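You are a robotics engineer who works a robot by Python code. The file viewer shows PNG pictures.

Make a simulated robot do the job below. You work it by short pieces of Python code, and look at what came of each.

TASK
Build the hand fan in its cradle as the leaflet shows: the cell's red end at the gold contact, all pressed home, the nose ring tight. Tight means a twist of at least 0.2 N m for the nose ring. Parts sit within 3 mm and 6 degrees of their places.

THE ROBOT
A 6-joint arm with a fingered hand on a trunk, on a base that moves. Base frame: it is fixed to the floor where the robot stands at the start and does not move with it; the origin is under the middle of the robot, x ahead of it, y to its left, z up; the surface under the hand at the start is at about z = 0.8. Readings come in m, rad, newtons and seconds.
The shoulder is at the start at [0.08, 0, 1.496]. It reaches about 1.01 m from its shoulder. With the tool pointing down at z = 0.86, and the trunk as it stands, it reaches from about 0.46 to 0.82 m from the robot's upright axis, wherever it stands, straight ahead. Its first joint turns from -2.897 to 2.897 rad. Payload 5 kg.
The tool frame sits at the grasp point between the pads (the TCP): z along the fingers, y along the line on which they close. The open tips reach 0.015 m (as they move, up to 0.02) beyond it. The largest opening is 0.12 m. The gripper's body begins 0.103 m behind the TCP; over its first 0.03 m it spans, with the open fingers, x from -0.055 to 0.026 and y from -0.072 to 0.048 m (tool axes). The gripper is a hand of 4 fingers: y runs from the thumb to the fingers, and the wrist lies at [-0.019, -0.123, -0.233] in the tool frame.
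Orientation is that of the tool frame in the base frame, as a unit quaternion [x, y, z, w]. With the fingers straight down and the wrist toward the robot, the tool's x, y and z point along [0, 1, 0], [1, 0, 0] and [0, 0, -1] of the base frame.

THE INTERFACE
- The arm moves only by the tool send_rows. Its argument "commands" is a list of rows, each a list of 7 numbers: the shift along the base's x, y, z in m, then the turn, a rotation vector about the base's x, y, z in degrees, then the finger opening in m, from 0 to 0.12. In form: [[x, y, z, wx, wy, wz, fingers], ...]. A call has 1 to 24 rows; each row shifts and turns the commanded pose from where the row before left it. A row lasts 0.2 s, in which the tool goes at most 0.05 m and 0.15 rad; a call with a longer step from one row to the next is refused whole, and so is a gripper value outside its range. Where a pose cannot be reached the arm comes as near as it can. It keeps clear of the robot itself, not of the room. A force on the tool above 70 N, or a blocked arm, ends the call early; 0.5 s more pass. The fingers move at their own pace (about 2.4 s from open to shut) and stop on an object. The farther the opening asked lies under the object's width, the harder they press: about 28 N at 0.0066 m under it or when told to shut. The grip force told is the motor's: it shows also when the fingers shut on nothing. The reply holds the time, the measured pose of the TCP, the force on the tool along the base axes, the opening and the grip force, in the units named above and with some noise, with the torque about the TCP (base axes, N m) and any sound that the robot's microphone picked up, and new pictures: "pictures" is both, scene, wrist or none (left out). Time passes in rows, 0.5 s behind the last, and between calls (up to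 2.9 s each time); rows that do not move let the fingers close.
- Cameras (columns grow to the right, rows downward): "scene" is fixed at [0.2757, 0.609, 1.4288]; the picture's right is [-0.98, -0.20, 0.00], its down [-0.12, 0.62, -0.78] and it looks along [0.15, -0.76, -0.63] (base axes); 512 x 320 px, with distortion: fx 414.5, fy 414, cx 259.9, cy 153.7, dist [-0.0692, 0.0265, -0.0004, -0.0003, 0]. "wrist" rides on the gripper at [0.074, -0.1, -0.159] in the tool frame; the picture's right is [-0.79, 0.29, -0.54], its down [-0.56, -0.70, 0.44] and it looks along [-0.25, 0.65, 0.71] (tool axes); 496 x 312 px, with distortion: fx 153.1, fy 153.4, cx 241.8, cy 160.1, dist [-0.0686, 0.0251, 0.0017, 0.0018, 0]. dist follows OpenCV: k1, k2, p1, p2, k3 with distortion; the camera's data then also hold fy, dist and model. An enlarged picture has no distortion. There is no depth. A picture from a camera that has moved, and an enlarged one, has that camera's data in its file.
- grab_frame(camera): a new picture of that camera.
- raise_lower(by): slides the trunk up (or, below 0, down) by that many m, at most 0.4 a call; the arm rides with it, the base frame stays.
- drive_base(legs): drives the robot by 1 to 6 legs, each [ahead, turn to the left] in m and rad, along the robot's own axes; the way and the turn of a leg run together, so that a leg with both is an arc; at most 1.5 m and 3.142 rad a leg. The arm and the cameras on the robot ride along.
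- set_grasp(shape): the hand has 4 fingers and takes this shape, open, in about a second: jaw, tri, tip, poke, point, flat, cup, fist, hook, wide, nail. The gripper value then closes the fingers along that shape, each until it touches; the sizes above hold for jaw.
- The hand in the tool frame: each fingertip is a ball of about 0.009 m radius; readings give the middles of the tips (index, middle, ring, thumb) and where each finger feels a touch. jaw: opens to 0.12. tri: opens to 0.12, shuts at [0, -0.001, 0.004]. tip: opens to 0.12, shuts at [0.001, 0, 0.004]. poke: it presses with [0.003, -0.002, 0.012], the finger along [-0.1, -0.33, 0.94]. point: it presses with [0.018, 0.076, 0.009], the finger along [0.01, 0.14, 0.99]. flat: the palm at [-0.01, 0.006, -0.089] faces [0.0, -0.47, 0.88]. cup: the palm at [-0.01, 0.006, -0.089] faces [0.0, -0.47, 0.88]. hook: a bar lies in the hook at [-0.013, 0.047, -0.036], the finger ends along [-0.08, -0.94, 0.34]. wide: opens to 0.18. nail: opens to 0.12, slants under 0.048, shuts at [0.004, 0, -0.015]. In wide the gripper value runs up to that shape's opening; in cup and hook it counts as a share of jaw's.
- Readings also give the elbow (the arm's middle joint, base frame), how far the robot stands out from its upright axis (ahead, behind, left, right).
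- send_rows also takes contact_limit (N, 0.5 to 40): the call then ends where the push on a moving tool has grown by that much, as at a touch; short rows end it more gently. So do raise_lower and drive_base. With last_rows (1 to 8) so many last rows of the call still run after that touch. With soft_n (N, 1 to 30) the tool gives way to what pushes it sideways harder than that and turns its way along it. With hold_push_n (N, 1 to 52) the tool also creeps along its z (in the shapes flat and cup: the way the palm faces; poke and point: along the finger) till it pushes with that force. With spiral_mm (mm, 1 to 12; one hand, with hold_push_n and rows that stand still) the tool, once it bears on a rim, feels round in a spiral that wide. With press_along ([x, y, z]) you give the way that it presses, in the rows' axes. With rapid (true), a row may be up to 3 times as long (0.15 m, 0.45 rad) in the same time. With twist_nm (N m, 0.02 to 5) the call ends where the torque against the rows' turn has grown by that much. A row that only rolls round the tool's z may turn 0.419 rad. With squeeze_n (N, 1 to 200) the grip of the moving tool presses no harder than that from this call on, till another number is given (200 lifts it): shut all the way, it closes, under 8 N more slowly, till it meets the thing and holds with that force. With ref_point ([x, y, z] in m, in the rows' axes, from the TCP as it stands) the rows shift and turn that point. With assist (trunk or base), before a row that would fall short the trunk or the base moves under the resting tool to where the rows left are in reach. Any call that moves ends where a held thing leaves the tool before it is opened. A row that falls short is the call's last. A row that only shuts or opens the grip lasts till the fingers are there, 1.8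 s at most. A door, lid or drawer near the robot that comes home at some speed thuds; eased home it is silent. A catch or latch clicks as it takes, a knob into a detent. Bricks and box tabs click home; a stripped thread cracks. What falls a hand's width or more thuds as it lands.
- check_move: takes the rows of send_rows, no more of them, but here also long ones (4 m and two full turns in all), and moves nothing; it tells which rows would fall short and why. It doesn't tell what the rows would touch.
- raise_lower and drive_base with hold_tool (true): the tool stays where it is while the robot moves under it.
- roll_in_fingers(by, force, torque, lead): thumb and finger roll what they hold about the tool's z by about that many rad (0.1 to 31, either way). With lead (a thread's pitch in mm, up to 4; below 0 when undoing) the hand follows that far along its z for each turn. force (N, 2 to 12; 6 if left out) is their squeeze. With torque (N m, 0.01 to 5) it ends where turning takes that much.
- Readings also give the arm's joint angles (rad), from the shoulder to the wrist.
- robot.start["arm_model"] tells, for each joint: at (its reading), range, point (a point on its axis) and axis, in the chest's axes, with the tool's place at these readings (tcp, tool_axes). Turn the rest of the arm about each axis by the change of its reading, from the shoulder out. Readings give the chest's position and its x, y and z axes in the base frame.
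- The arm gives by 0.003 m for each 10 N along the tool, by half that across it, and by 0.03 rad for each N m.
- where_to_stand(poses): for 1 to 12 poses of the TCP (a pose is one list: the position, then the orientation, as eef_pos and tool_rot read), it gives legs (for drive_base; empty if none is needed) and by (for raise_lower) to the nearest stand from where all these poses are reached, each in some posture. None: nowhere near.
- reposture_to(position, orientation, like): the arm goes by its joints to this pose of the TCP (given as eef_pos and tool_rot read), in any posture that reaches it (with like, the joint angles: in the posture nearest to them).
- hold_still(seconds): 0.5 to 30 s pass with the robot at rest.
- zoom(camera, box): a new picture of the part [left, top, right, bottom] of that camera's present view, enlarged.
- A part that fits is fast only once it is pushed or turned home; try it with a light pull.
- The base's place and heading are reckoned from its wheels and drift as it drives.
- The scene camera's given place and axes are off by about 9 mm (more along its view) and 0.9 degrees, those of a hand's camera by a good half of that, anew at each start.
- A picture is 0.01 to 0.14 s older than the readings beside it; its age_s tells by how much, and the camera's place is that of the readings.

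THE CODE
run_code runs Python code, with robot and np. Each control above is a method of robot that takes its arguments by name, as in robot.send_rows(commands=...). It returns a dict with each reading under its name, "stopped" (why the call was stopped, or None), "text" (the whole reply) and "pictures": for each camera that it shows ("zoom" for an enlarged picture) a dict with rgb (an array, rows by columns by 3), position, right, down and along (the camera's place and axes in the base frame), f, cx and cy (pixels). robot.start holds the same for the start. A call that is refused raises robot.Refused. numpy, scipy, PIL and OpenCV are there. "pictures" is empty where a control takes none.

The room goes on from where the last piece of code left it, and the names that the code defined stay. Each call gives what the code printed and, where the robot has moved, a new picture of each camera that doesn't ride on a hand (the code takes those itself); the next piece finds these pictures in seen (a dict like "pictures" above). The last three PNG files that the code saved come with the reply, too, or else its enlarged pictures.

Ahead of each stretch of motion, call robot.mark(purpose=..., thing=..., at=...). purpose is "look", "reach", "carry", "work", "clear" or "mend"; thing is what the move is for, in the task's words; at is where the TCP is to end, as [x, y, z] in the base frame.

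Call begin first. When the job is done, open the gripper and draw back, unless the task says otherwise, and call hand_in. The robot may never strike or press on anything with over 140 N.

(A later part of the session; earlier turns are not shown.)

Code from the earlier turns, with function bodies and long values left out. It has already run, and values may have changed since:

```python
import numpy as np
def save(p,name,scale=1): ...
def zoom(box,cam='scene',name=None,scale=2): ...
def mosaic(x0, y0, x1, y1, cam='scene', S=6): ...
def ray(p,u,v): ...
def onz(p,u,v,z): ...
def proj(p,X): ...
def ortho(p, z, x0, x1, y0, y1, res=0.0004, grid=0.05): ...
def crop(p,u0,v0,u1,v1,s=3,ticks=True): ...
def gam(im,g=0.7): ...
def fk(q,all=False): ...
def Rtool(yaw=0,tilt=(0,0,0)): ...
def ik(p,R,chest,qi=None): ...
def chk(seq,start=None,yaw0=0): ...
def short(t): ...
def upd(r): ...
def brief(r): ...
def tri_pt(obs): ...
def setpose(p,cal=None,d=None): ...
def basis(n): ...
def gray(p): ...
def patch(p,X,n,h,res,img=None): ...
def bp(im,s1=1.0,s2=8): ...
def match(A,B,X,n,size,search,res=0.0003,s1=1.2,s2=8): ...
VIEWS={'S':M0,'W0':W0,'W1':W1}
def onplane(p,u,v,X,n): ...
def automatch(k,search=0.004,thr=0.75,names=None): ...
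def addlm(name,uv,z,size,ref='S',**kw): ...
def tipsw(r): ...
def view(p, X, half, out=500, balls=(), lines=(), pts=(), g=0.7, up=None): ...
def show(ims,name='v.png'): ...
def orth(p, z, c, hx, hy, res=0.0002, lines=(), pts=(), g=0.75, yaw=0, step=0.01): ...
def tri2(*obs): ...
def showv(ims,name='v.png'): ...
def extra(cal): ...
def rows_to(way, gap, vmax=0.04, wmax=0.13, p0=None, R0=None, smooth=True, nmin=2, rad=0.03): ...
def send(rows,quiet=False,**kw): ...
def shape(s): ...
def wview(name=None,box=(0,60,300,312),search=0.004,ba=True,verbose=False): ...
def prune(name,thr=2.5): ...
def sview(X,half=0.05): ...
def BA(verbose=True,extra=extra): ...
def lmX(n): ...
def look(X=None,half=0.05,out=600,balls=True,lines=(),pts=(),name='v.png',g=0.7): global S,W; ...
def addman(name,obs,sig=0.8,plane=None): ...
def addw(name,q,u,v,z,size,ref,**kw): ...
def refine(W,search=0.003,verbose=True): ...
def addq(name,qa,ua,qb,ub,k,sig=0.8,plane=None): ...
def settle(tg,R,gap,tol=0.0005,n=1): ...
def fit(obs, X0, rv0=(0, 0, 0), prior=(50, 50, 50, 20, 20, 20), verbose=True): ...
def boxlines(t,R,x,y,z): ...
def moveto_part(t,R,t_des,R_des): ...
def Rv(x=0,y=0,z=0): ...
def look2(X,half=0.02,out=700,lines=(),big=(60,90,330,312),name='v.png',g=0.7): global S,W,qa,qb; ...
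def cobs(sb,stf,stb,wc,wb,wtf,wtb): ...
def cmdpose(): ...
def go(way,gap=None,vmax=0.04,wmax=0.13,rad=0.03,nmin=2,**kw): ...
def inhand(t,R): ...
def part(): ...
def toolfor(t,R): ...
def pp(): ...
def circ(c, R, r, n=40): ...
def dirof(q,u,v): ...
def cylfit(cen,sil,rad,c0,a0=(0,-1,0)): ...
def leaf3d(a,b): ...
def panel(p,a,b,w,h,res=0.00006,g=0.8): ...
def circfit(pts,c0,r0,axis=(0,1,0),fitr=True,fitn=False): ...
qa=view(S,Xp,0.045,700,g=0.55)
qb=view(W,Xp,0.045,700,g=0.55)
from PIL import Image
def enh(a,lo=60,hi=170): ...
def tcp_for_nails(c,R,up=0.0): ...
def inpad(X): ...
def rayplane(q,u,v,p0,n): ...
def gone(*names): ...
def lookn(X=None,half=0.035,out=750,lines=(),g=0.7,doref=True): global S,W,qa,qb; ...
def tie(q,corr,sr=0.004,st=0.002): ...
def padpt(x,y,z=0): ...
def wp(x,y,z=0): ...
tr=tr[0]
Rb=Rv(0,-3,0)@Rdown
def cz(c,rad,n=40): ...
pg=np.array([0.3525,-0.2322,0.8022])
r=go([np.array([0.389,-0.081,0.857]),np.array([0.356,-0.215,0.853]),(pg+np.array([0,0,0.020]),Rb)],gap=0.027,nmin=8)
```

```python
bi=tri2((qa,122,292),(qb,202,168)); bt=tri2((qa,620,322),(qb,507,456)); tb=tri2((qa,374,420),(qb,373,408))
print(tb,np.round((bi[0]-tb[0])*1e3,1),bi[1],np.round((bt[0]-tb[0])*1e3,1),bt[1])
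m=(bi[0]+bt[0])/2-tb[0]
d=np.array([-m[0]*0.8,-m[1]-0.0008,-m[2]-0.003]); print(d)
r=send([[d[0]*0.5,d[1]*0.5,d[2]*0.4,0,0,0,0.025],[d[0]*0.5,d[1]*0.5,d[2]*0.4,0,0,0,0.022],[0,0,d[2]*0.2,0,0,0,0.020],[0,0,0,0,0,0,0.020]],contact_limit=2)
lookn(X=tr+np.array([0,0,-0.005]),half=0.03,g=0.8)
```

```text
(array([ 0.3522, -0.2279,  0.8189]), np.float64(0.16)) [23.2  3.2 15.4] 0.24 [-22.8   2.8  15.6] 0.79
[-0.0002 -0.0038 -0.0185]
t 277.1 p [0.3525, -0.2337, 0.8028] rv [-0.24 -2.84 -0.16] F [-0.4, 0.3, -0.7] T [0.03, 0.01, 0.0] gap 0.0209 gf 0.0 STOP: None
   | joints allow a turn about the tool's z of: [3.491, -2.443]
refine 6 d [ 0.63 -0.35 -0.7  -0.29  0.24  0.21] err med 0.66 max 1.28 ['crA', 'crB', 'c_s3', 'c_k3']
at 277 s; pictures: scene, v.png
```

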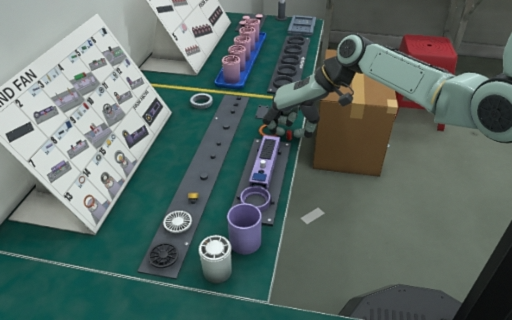

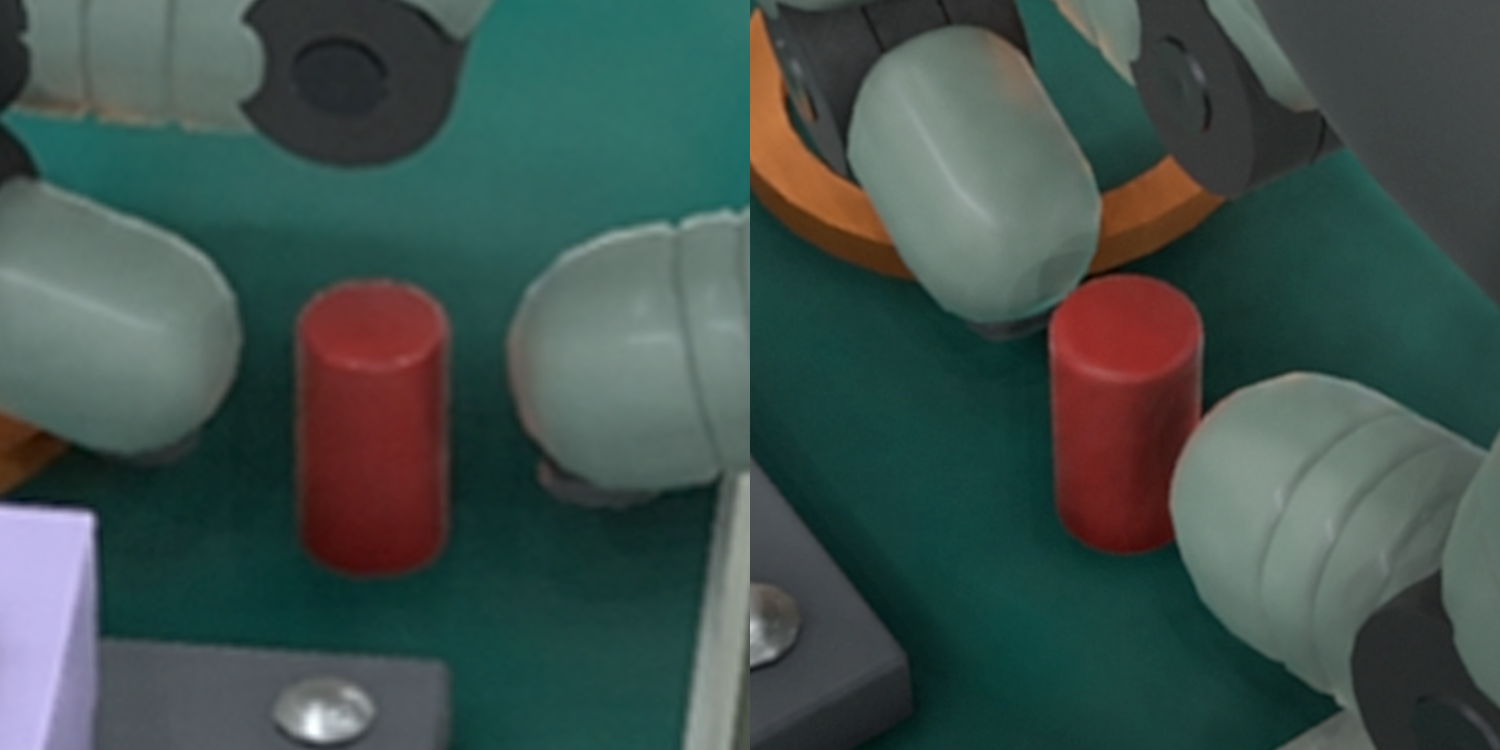

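```python
bi=tri2((qa,134,346),(qb,245,218)); bt=tri2((qa,636,363),(qb,548,502)); tb=tri2((qa,374,325),(qb,376,328))
print(tb,np.round((bi[0]-tb[0])*1e3,1),bi[1],np.round((bt[0]-tb[0])*1e3,1),bt[1]); print(r['fingertips'])
m=(bi[0]+bt[0])/2-tb[0]; print(m)
if abs(m[1]+0.0005)<0.0013:
    r=send([[0,0,0,0,0,0,0.0]]*3,squeeze_n=6)
    print(r['fingertips'])
    lookn(X=tr+np.array([0,0,-0.005]),half=0.03,g=0.8,doref=False)
```

```text
(array([ 0.3522, -0.2282,  0.8188]), np.float64(0.11)) [19.5 -0.1 -3.3] 0.39 [-20.7  -1.2  -2.7] 0.52
[[0.0042, 0.0191, -0.0145], [-0.0121, -0.0039, -0.0567], [-0.0329, -0.0075, -0.0661], [0.0031, -0.0212, -0.017]]
[-0.0006 -0.0007 -0.003 ]
t 279.0 p [0.3525, -0.2336, 0.8028] rv [-0.08 -2.84 -0.16] F [0.2, -0.6, 0.4] T [0.0, -0.02, 0.05] gap 0.0072 gf 6.4 STOP: None
   | mean force: [0.11, 0.09, 0.24]
   | touch: [[0.0046, 0.0043, -0.0146], -, -, [0.0038, -0.0081, -0.0161]]
   | joints allow a turn about the tool's z of: [3.491, -2.443]
[[0.0058, 0.0106, -0.015], [-0.0118, -0.0034, -0.0658], [-0.0322, -0.0068, -0.0748], [0.0038, -0.0162, -0.0164]]
at 279 s; pictures: scene, v.png
```

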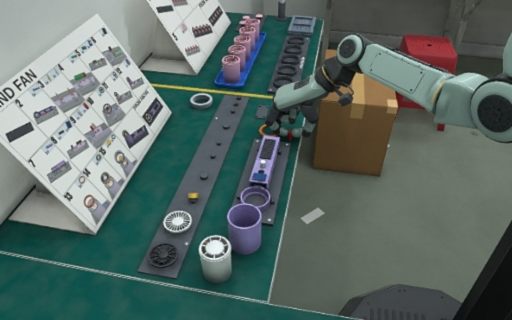

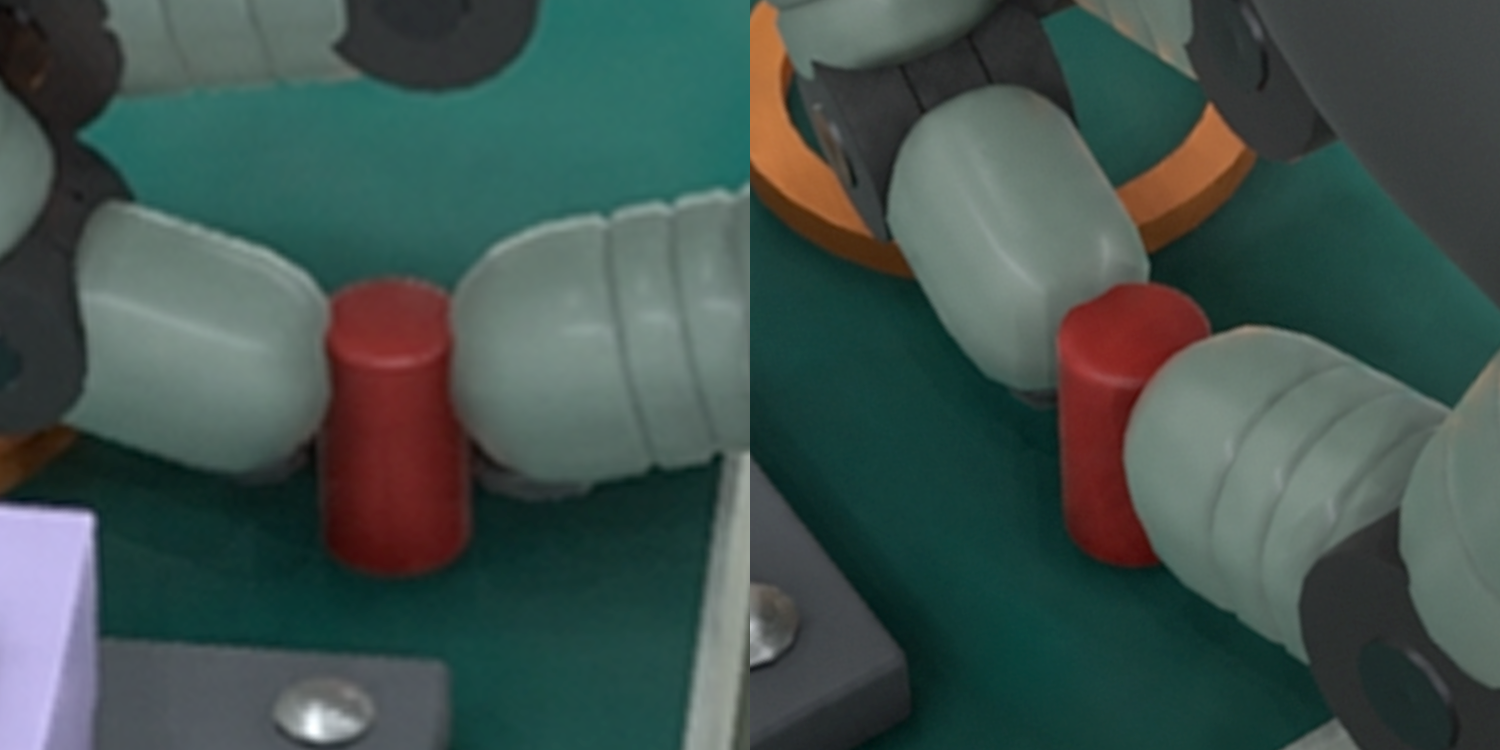

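```python
robot.mark(purpose='carry',thing='red button',at=[0.3902,-0.0615,0.83])
r=go([np.array([0.3525,-0.233,0.842]),np.array([0.362,-0.19,0.864]),np.array([0.3885,-0.062,0.866]),np.array([0.3893,-0.0620,0.8425])],gap=0,vmax=0.035,nmin=8,rad=0.012)
r=send([[0,0,0,0,0,0,0]])
lookn(X=np.array([0.389,-0.057,0.842]),half=0.024,out=850,g=0.7)
```

```text
t 281.4 p [0.3904, -0.0621, 0.8406] rv [-0.24 -2.84 -0.16] F [-0.6, 0.0, -0.1] T [-0.01, 0.01, 0.01] gap 0.0072 gf 6.2 STOP: None
   | touch: [[0.0059, 0.0036, -0.015], -, -, [0.0038, -0.0082, -0.0159]]
   | joints allow a turn about the tool's z of: [2.269, -2.094]
t 281.6 p [0.3906, -0.0621, 0.8408] rv [-0.24 -2.84 -0.16] F [0.1, -0.2, 0.1] T [0.01, -0.01, 0.03] gap 0.0072 gf 6.0 STOP: None
   | mean force: [-0.53, 0.1, 0.15]
   | touch: [[0.005, 0.0038, -0.0148], -, -, [0.0048, -0.0089, -0.0162]]
   | joints allow a turn about the tool's z of: [2.269, -2.094]
refine 37 d [-0.92  0.27 -0.06  0.33  0.43 -1.53] err med 0.20 max 1.95 ['stripD', 'crB', 'crC', 'c_s1', 'c_s2', 'c_s3', 'c_k1', 'c_k2', 'c_k3']
at 282 s; pictures: scene, v.png
```

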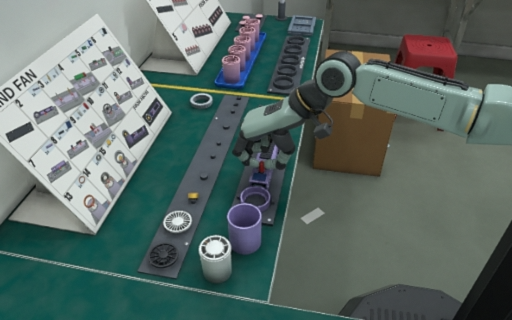

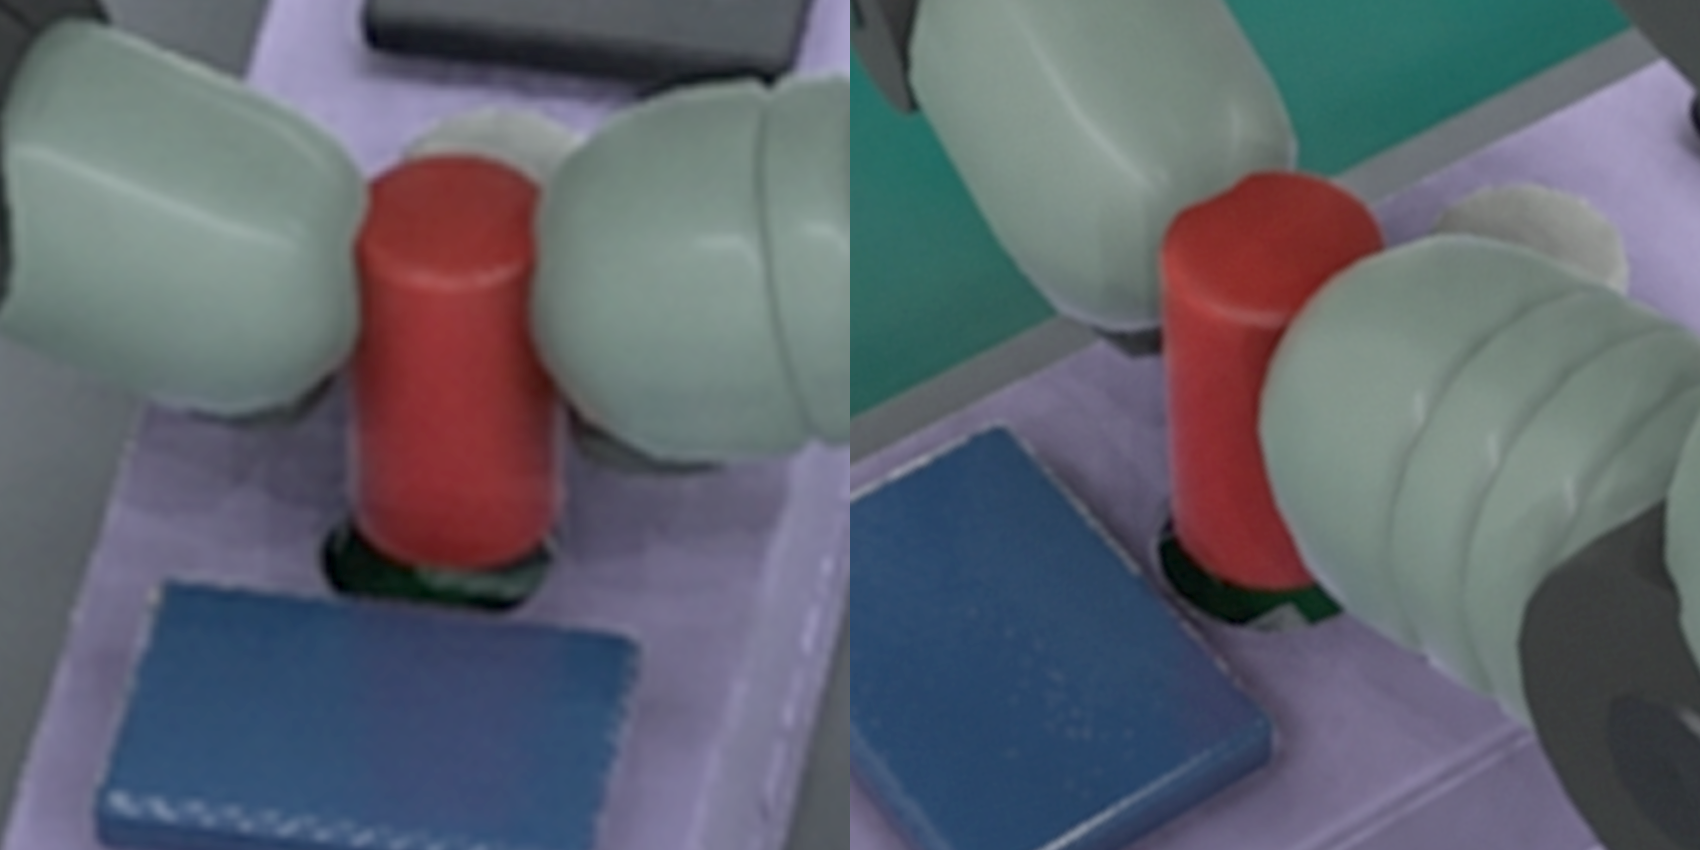

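```python
r=send([[0.0010,-0.0001,-0.0005,0,0,0,0],[0,0,-0.001,0,0,0,0]]+[[0,0,-0.002,0,0,0,0]]*2+[[0,0,-0.003,0,0,0,0]]*3,contact_limit=2.5)
lookn(X=np.array([0.389,-0.057,0.839]),half=0.024,out=850,g=0.7)
```

```text
t 283.9 p [0.3883, -0.0619, 0.8284] rv [-0.08 -2.84 -0.16] F [0.4, 0.4, 0.7] T [-0.01, -0.04, -0.05] gap 0.0071 gf 6.0 STOP: stopped in row 7: the force on the tool changed by as much as was asked; the commanded pose now lies on the row's line, as far along as the tool got
   | touch: [[0.0052, 0.004, -0.0149], -, -, [0.0037, -0.0072, -0.016]]
   | joints allow a turn about the tool's z of: [2.443, -2.269]
   | stopped in row 7: the force on the tool changed by as much as was asked; the commanded pose now lies on the row's line, as far along as the tool got
refine 33 d [ 1.4  -0.39  0.23 -1.1   0.17 -1.28] err med 0.23 max 1.84 ['crB', 'crC', 'mat20', 'c_s1', 'c_s2', 'c_s3', 'c_k1', 'c_k2', 'c_k3']
at 284 s; pictures: scene, v.png
```

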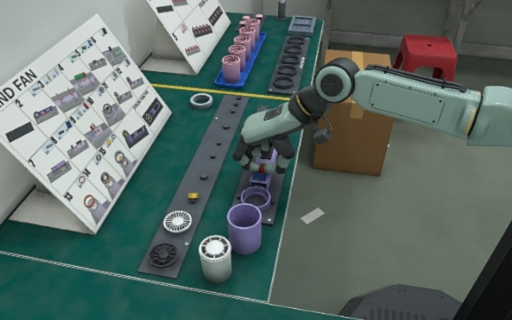

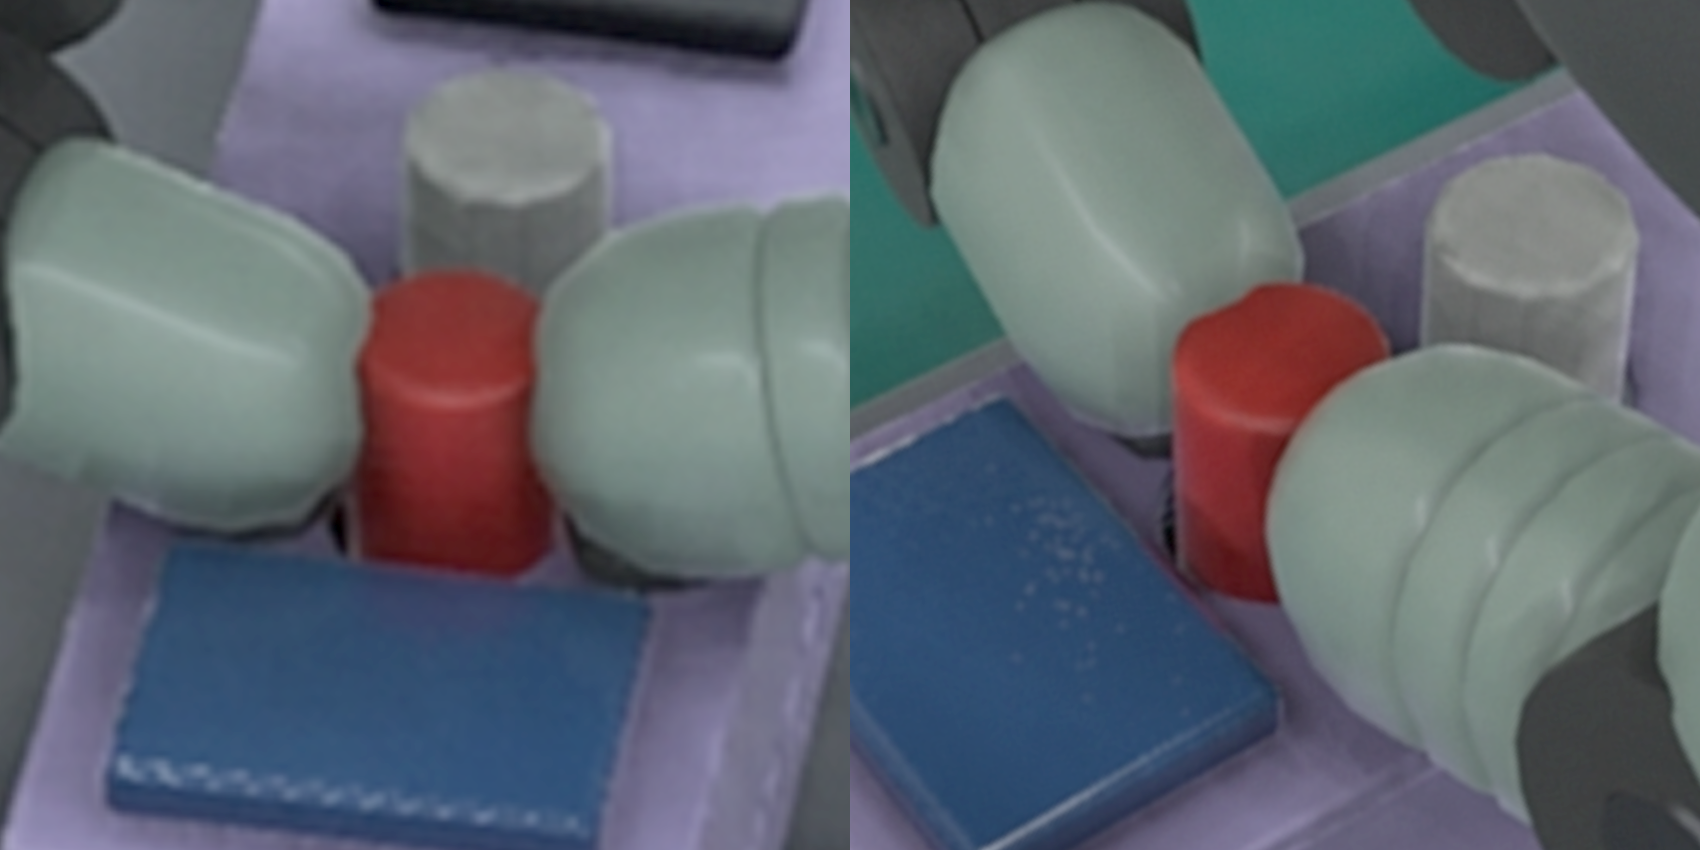

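```python
robot.mark(purpose='work',thing='red button',at=[0.3895,-0.061,0.837])
r=send([[0,0,0,0,0,0,0.017],[0.0003,0.0003,0.008,0,0,0,0.017],[0.0002,0.0003,0.009,0,0,0,0.017],[0,0,0,0,0,0,0.0],[0,0,0,0,0,0,0.0]])
r=send([[0,0,-0.003,0,0,0,0]]*4,contact_limit=2.5)
lookn(X=np.array([0.389,-0.057,0.841]),half=0.024,out=850,g=0.7)
```

```text
t 287.4 p [0.3903, -0.0612, 0.8461] rv [-0.08 -2.84 -0.16] F [0.8, 0.0, -0.2] T [-0.03, 0.02, -0.03] gap 0.0 gf 6.2 STOP: None
   | mean force: [0.15, 0.02, -0.3]
   | joints allow a turn about the tool's z of: [2.269, -2.094]
t 288.8 p [0.3895, -0.0632, 0.837] rv [-0.08 -2.84 -0.16] F [0.2, 0.5, 2.0] T [-0.02, -0.02, 0.01] gap 0.0 gf 6.5 STOP: stopped in row 4: the force on the tool changed by as much as was asked; the commanded pose now lies on the row's line, as far along as the tool got
   | joints allow a turn about the tool's z of: [2.269, -2.094]
   | stopped in row 4: the force on the tool changed by as much as was asked; the commanded pose now lies on the row's line, as far along as the tool got
refine 37 d [ 1.36  1.29  1.13 -1.22  0.2  -1.22] err med 0.23 max 1.93 ['crB', 'crC', 'mat20', 'c_s1', 'c_s2', 'c_s3', 'c_k1', 'c_k2', 'c_k3']
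at 289 s; pictures: scene, v.png
```

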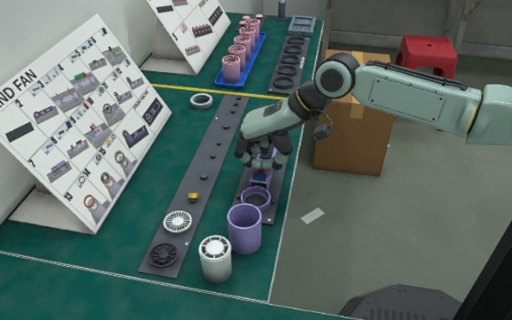

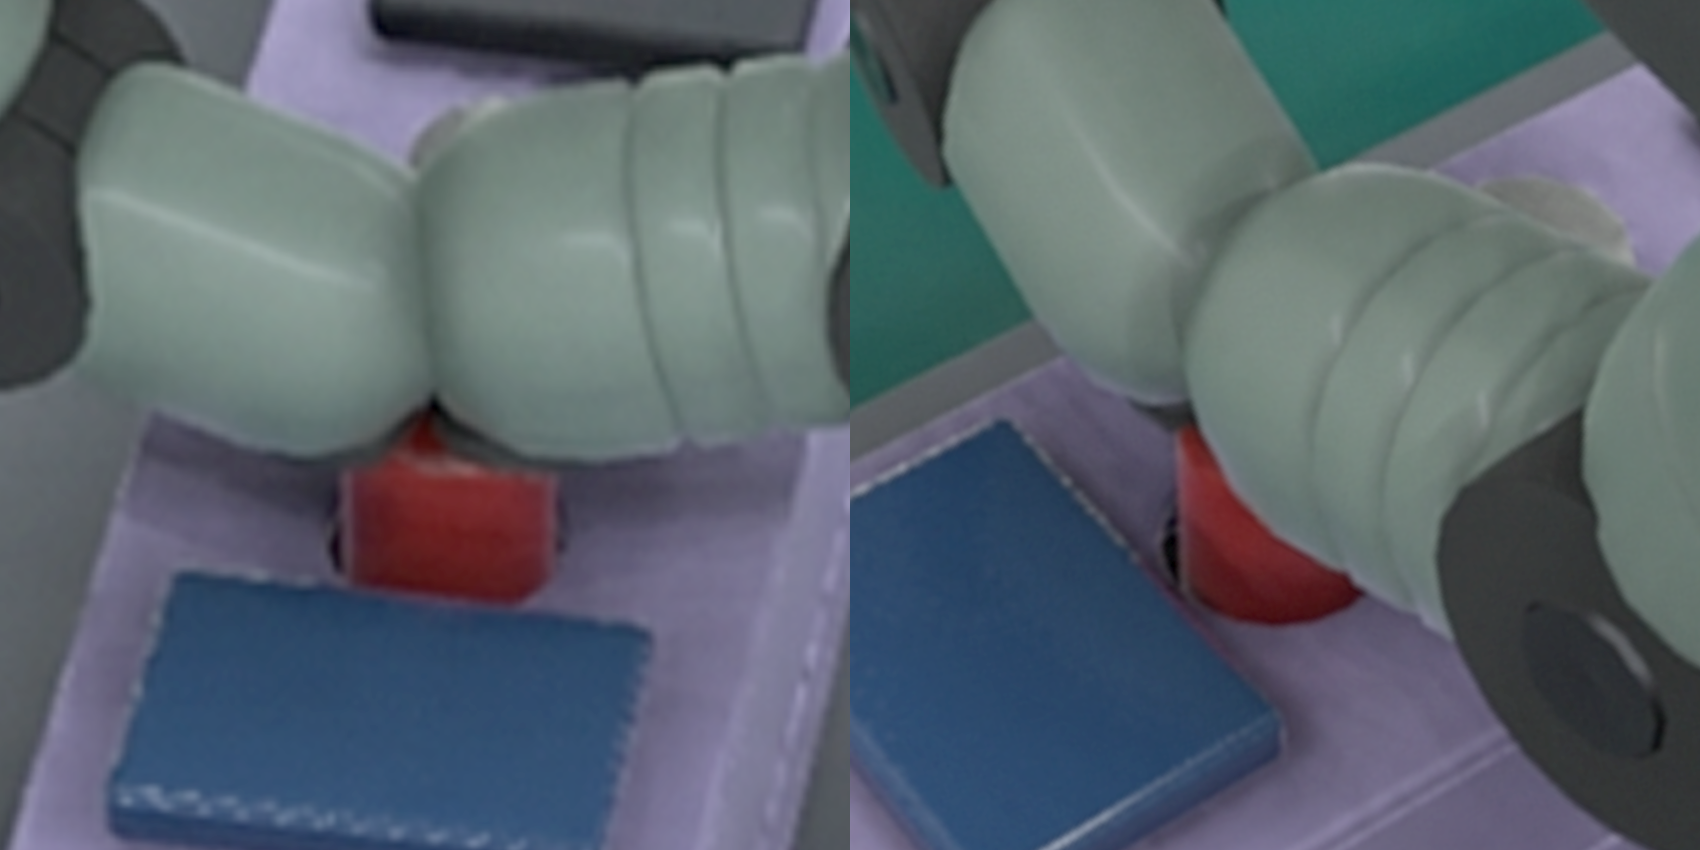

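```python
r=send([[0,0,0,0,0,0,0]]*6,hold_push_n=10)
Xg=np.array([0.519,0.177,0.812])
Sg=sview(Xg,0.045)
W=wview(None,box=(0,60,360,312)); refine(W)
ims=[view(p,Xg,0.038,520,g=0.55)['rgb'] for p in (Sg,W,VIEWS['W2'],VIEWS['W3'],VIEWS['W10'],VIEWS['W0'])]
Image.fromarray(np.vstack([np.hstack(ims[:3]),np.hstack(ims[3:])]).astype(np.uint8)).save('a.png')
```

```text
t 290.1 p [0.3908, -0.0618, 0.8355] rv [-0.08 -3.   -0.24] F [-1.7, 0.6, 8.2] T [0.03, 0.04, 0.0] gap 0.0 gf 6.0 STOP: None
   | mean force: [-1.21, 0.78, 7.7]
   | touch: [-, -, -, [0.0039, -0.0048, -0.0118]]
   | joints allow a turn about the tool's z of: [2.269, -2.269]
   | heard: snap
refine 36 d [ 0.14  0.13  0.8  -0.75  0.55 -0.08] err med 0.20 max 1.73 ['crB', 'crC', 'c_s1', 'c_s2', 'c_s3', 'c_k1', 'c_k2', 'c_k3']
at 290 s; pictures: scene, a.png
```

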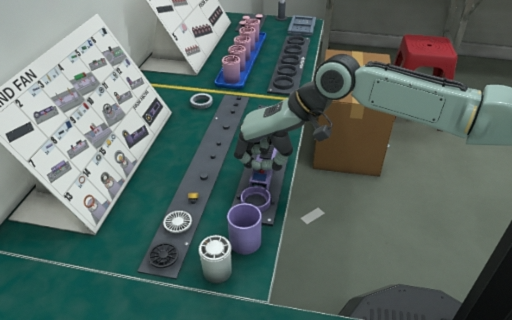

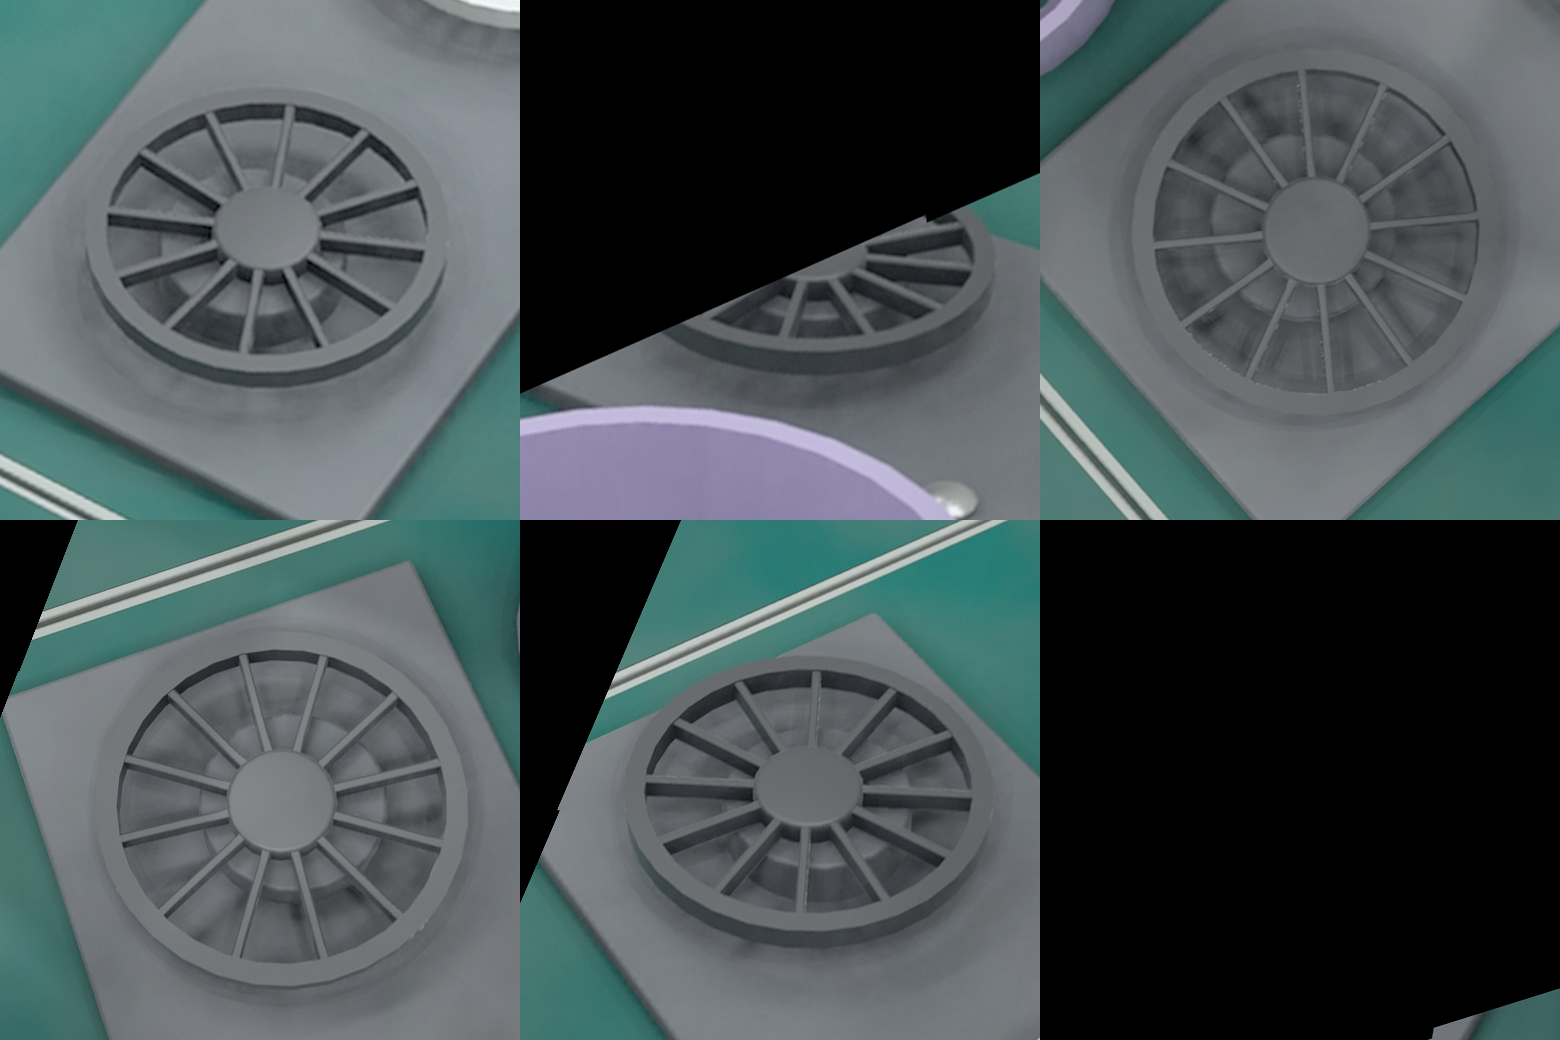

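```python
qg={k:view(p,Xg,0.032,800,g=0.5) for k,p in (('S',Sg),('W3',VIEWS['W3']),('W10',VIEWS['W10']),('W2',VIEWS['W2']))}
L=list(qg.values())
Image.fromarray(np.hstack([enh(q['rgb'],50,160) for q in L[:2]])).save('a.png')
Image.fromarray(np.hstack([enh(q['rgb'],50,160) for q in L[2:]])).save('b.png')
Xring=np.array([0.3885,0.008,0.818])
Sr=sview(Xring,0.045)
qr={'S':view(Sr,Xring,0.036,800,g=0.8),'W':view(W,Xring,0.036,800,g=0.8)}
Image.fromarray(np.hstack([q['rgb'] for q in qr.values()]).astype(np.uint8)).save('c.png')
```

```text
at 290 s; pictures: a.png, b.png, c.png
```

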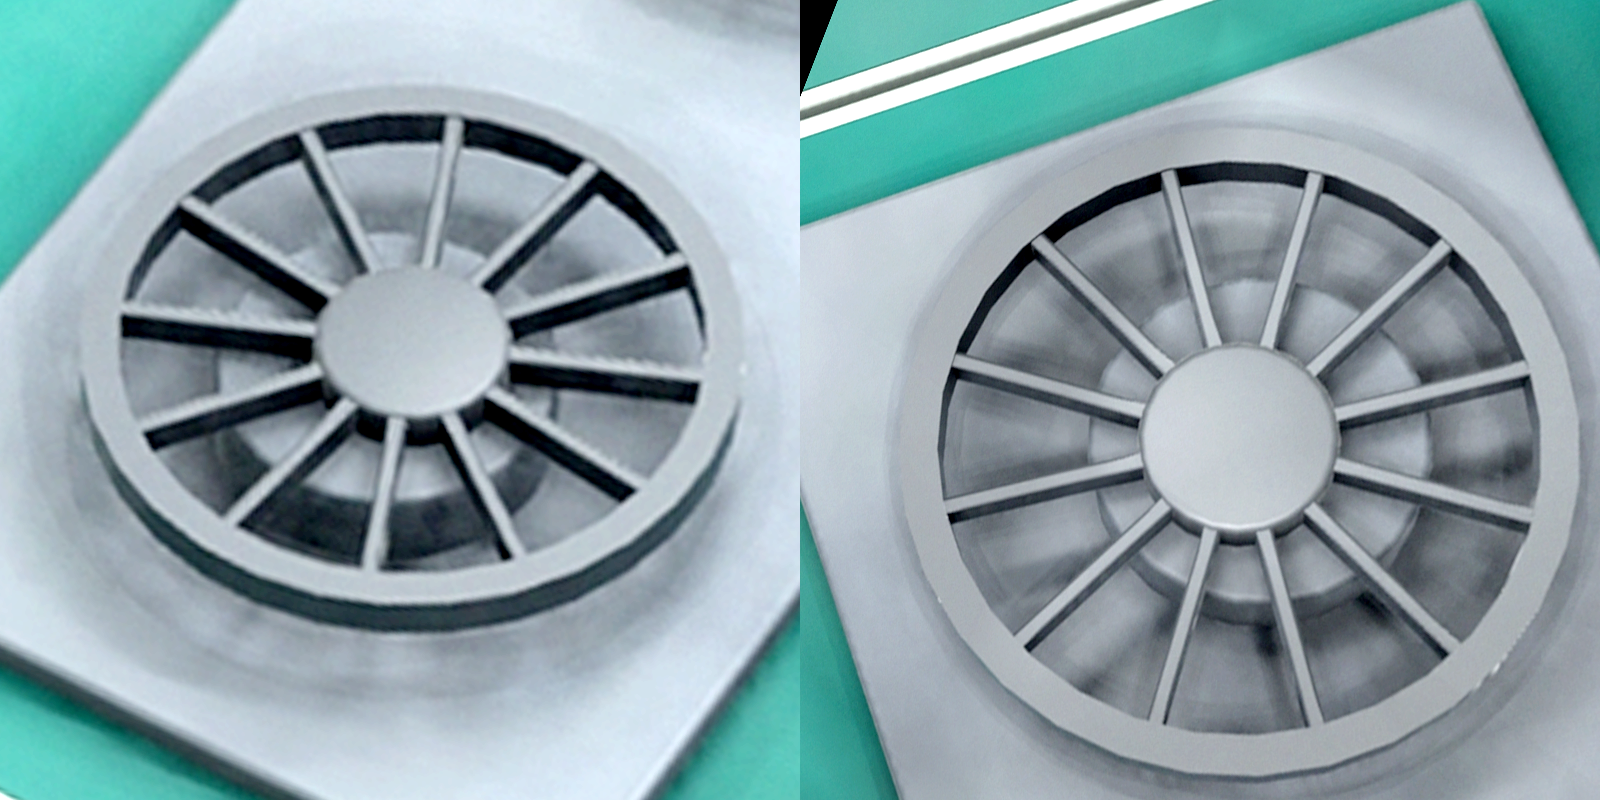

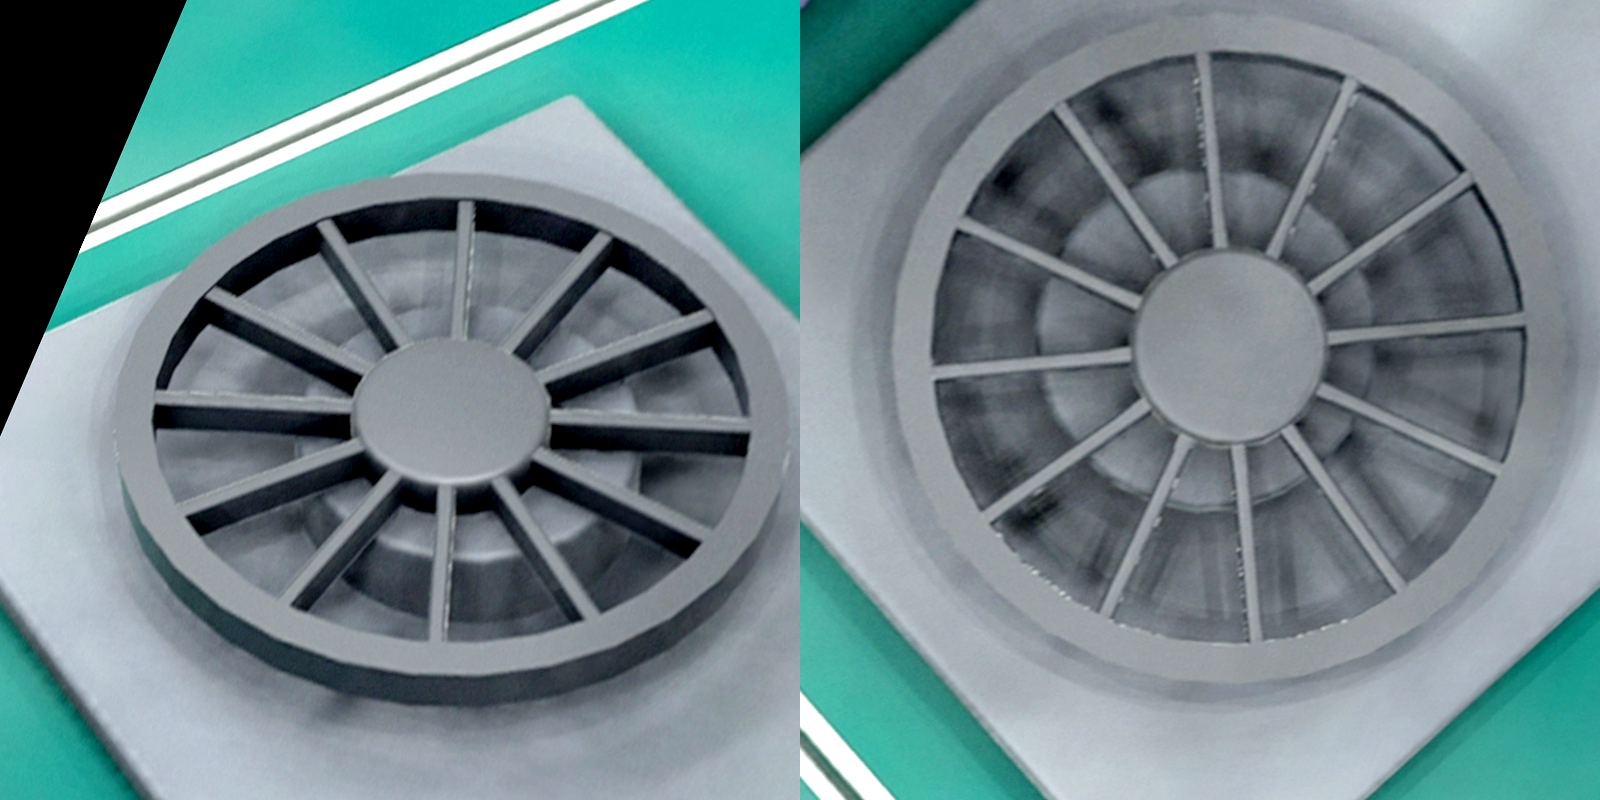

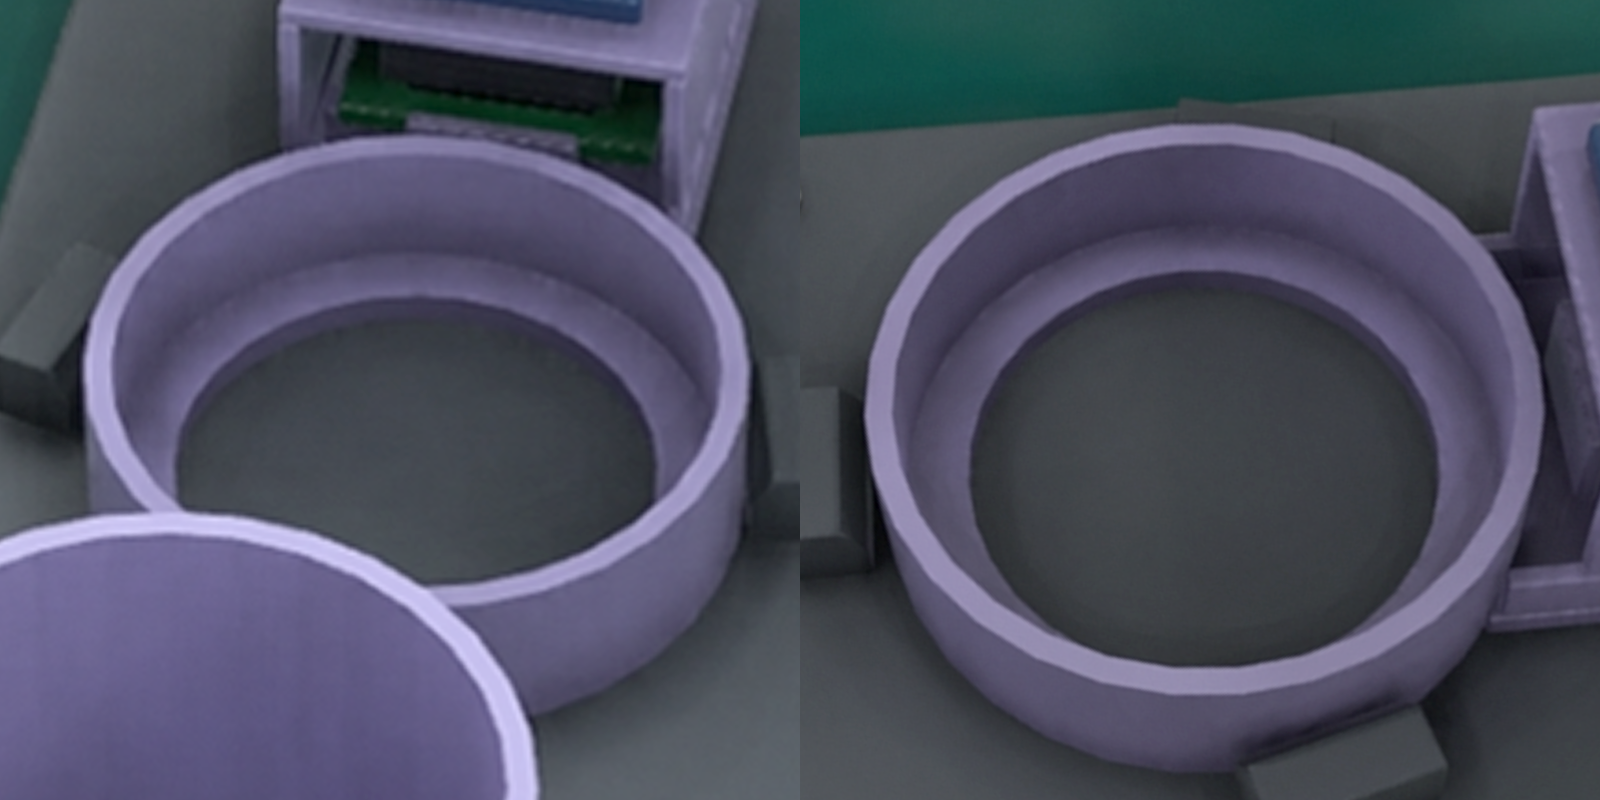

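```python
Z=(0,0,1)
def P_(q,pts,dx=0): return [(q,u-dx,v) for u,v in pts]
ci,ri,ni=circfit(P_(qg['S'],[(420,114),(230,170),(600,162),(121,320),(703,370),(400,574),(225,522),(640,487)])+P_(qg['W3'],[(1245,162),(1030,242),(1452,245),(940,440),(1539,440),(1240,734),(1012,636),(1463,640)],800)+P_(qg['W10'],[(440,199),(222,275),(690,288),(154,410),(749,425),(440,641),(600,613),(275,596)]),Xg,24,Z,True,True)
co,ro,no=circfit(P_(qg['S'],[(410,604),(200,550),(640,535),(82,345),(742,345),(410,87)])+P_(qg['W3'],[(902,440),(1580,440),(1240,772),(1245,126),(1000,682),(1480,683)],800)+P_(qg['W10'],[(118,440),(450,676),(250,632),(680,614),(450,174),(792,440)])+P_(qg['W2'],[(893,350),(1564,350),(1230,12),(1230,682)],800),Xg,27,Z,True,True)
cb,rb,_=circfit(P_(qg['S'],[(410,633),(200,578),(640,563)])+P_(qg['W10'],[(450,706),(250,664),(680,648)]),co-[0,0,0.004],ro,Z,False,False)
print('ring')
cr,rr,_=circfit(P_(qr['S'],[(420,157),(112,370),(720,370),(200,220),(640,220),(470,584),(640,520),(160,490)])+P_(qr['W'],[(1205,145),(893,410),(1516,410),(1205,667),(990,215),(1420,218),(975,582),(1440,578)],800),Xring,27.5,Z,True,False)
cro,rro,_=circfit(P_(qr['S'],[(420,136),(84,370),(750,370),(480,603),(660,535)])+P_(qr['W'],[(1205,123),(865,410),(1544,410),(1205,696),(955,601),(1460,598)],800),Xring,30,Z,True,False)
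cl,rl,_=circfit(P_(qr['S'],[(420,294),(176,470),(657,470),(260,340),(590,350)])+P_(qr['W'],[(1205,270),(969,470),(1440,470),(1040,325),(1370,325)],800),Xring,22,Z,True,False)
```

```text
circ [0.5207 0.1726 0.8141] r 23.57 n [0.01  0.007 1.   ] sd [0.05 0.04 0.07 0.04 0.51 0.32] rms 0.20
circ [0.5208 0.1726 0.8138] r 26.65 n [-0.002  0.     1.   ] sd [0.05 0.05 0.08 0.04 0.54 0.33] rms 0.21
circ [0.5209 0.1726 0.8099] r 26.65 n [0. 0. 1.] sd [0.14 0.08 0.14 0.   0.   0.  ] rms 0.28
ring
circ [0.387  0.0078 0.8224] r 27.29 n [ 0. -0.  1.] sd [0.07 0.08 0.11 0.04 0.   0.  ] rms 0.15
circ [0.3871 0.0077 0.8224] r 29.77 n [-0. -0.  1.] sd [0.09 0.09 0.14 0.05 0.   0.  ] rms 0.11
circ [0.3871 0.0078 0.8097] r 21.84 n [-0. -0.  1.] sd [0.08 0.09 0.17 0.08 0.   0.  ] rms 0.19
at 290 s; pictures: none, as the robot has not moved
```

```python
def sp(q,u,v):
    X=rayplane(q,u,v,co,np.array([0,0,1.])); d=X-co; return round(float(np.degrees(np.arctan2(d[1],d[0]))),1)
print([sp(qg['W2'],u-800,v) for u,v in [(1203,56),(1350,80),(1466,178),(1522,319),(1500,470),(1401,588),(1255,640),(1108,614),(990,517),(936,372),(960,223),(1060,108)]])
for j,(a0,b0) in enumerate([(3,1),(4,1),(5,1)]):
    ims=[panel(VIEWS[k],a0,b0,0.067,0.0867,res=0.00017) for k in ['W0','W1','W2','W3','W10','W14','W16','W4']]
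    Image.fromarray(np.vstack([np.hstack(ims[:4]),np.hstack(ims[4:])]).astype(np.uint8)).save('abc'[j]+'.png')
```

```text
[-37.1, -66.6, -96.8, -126.7, -156.5, 173.8, 143.8, 114.7, 84.6, 53.8, 23.8, -6.7]
at 290 s; pictures: a.png, b.png, c.png
```

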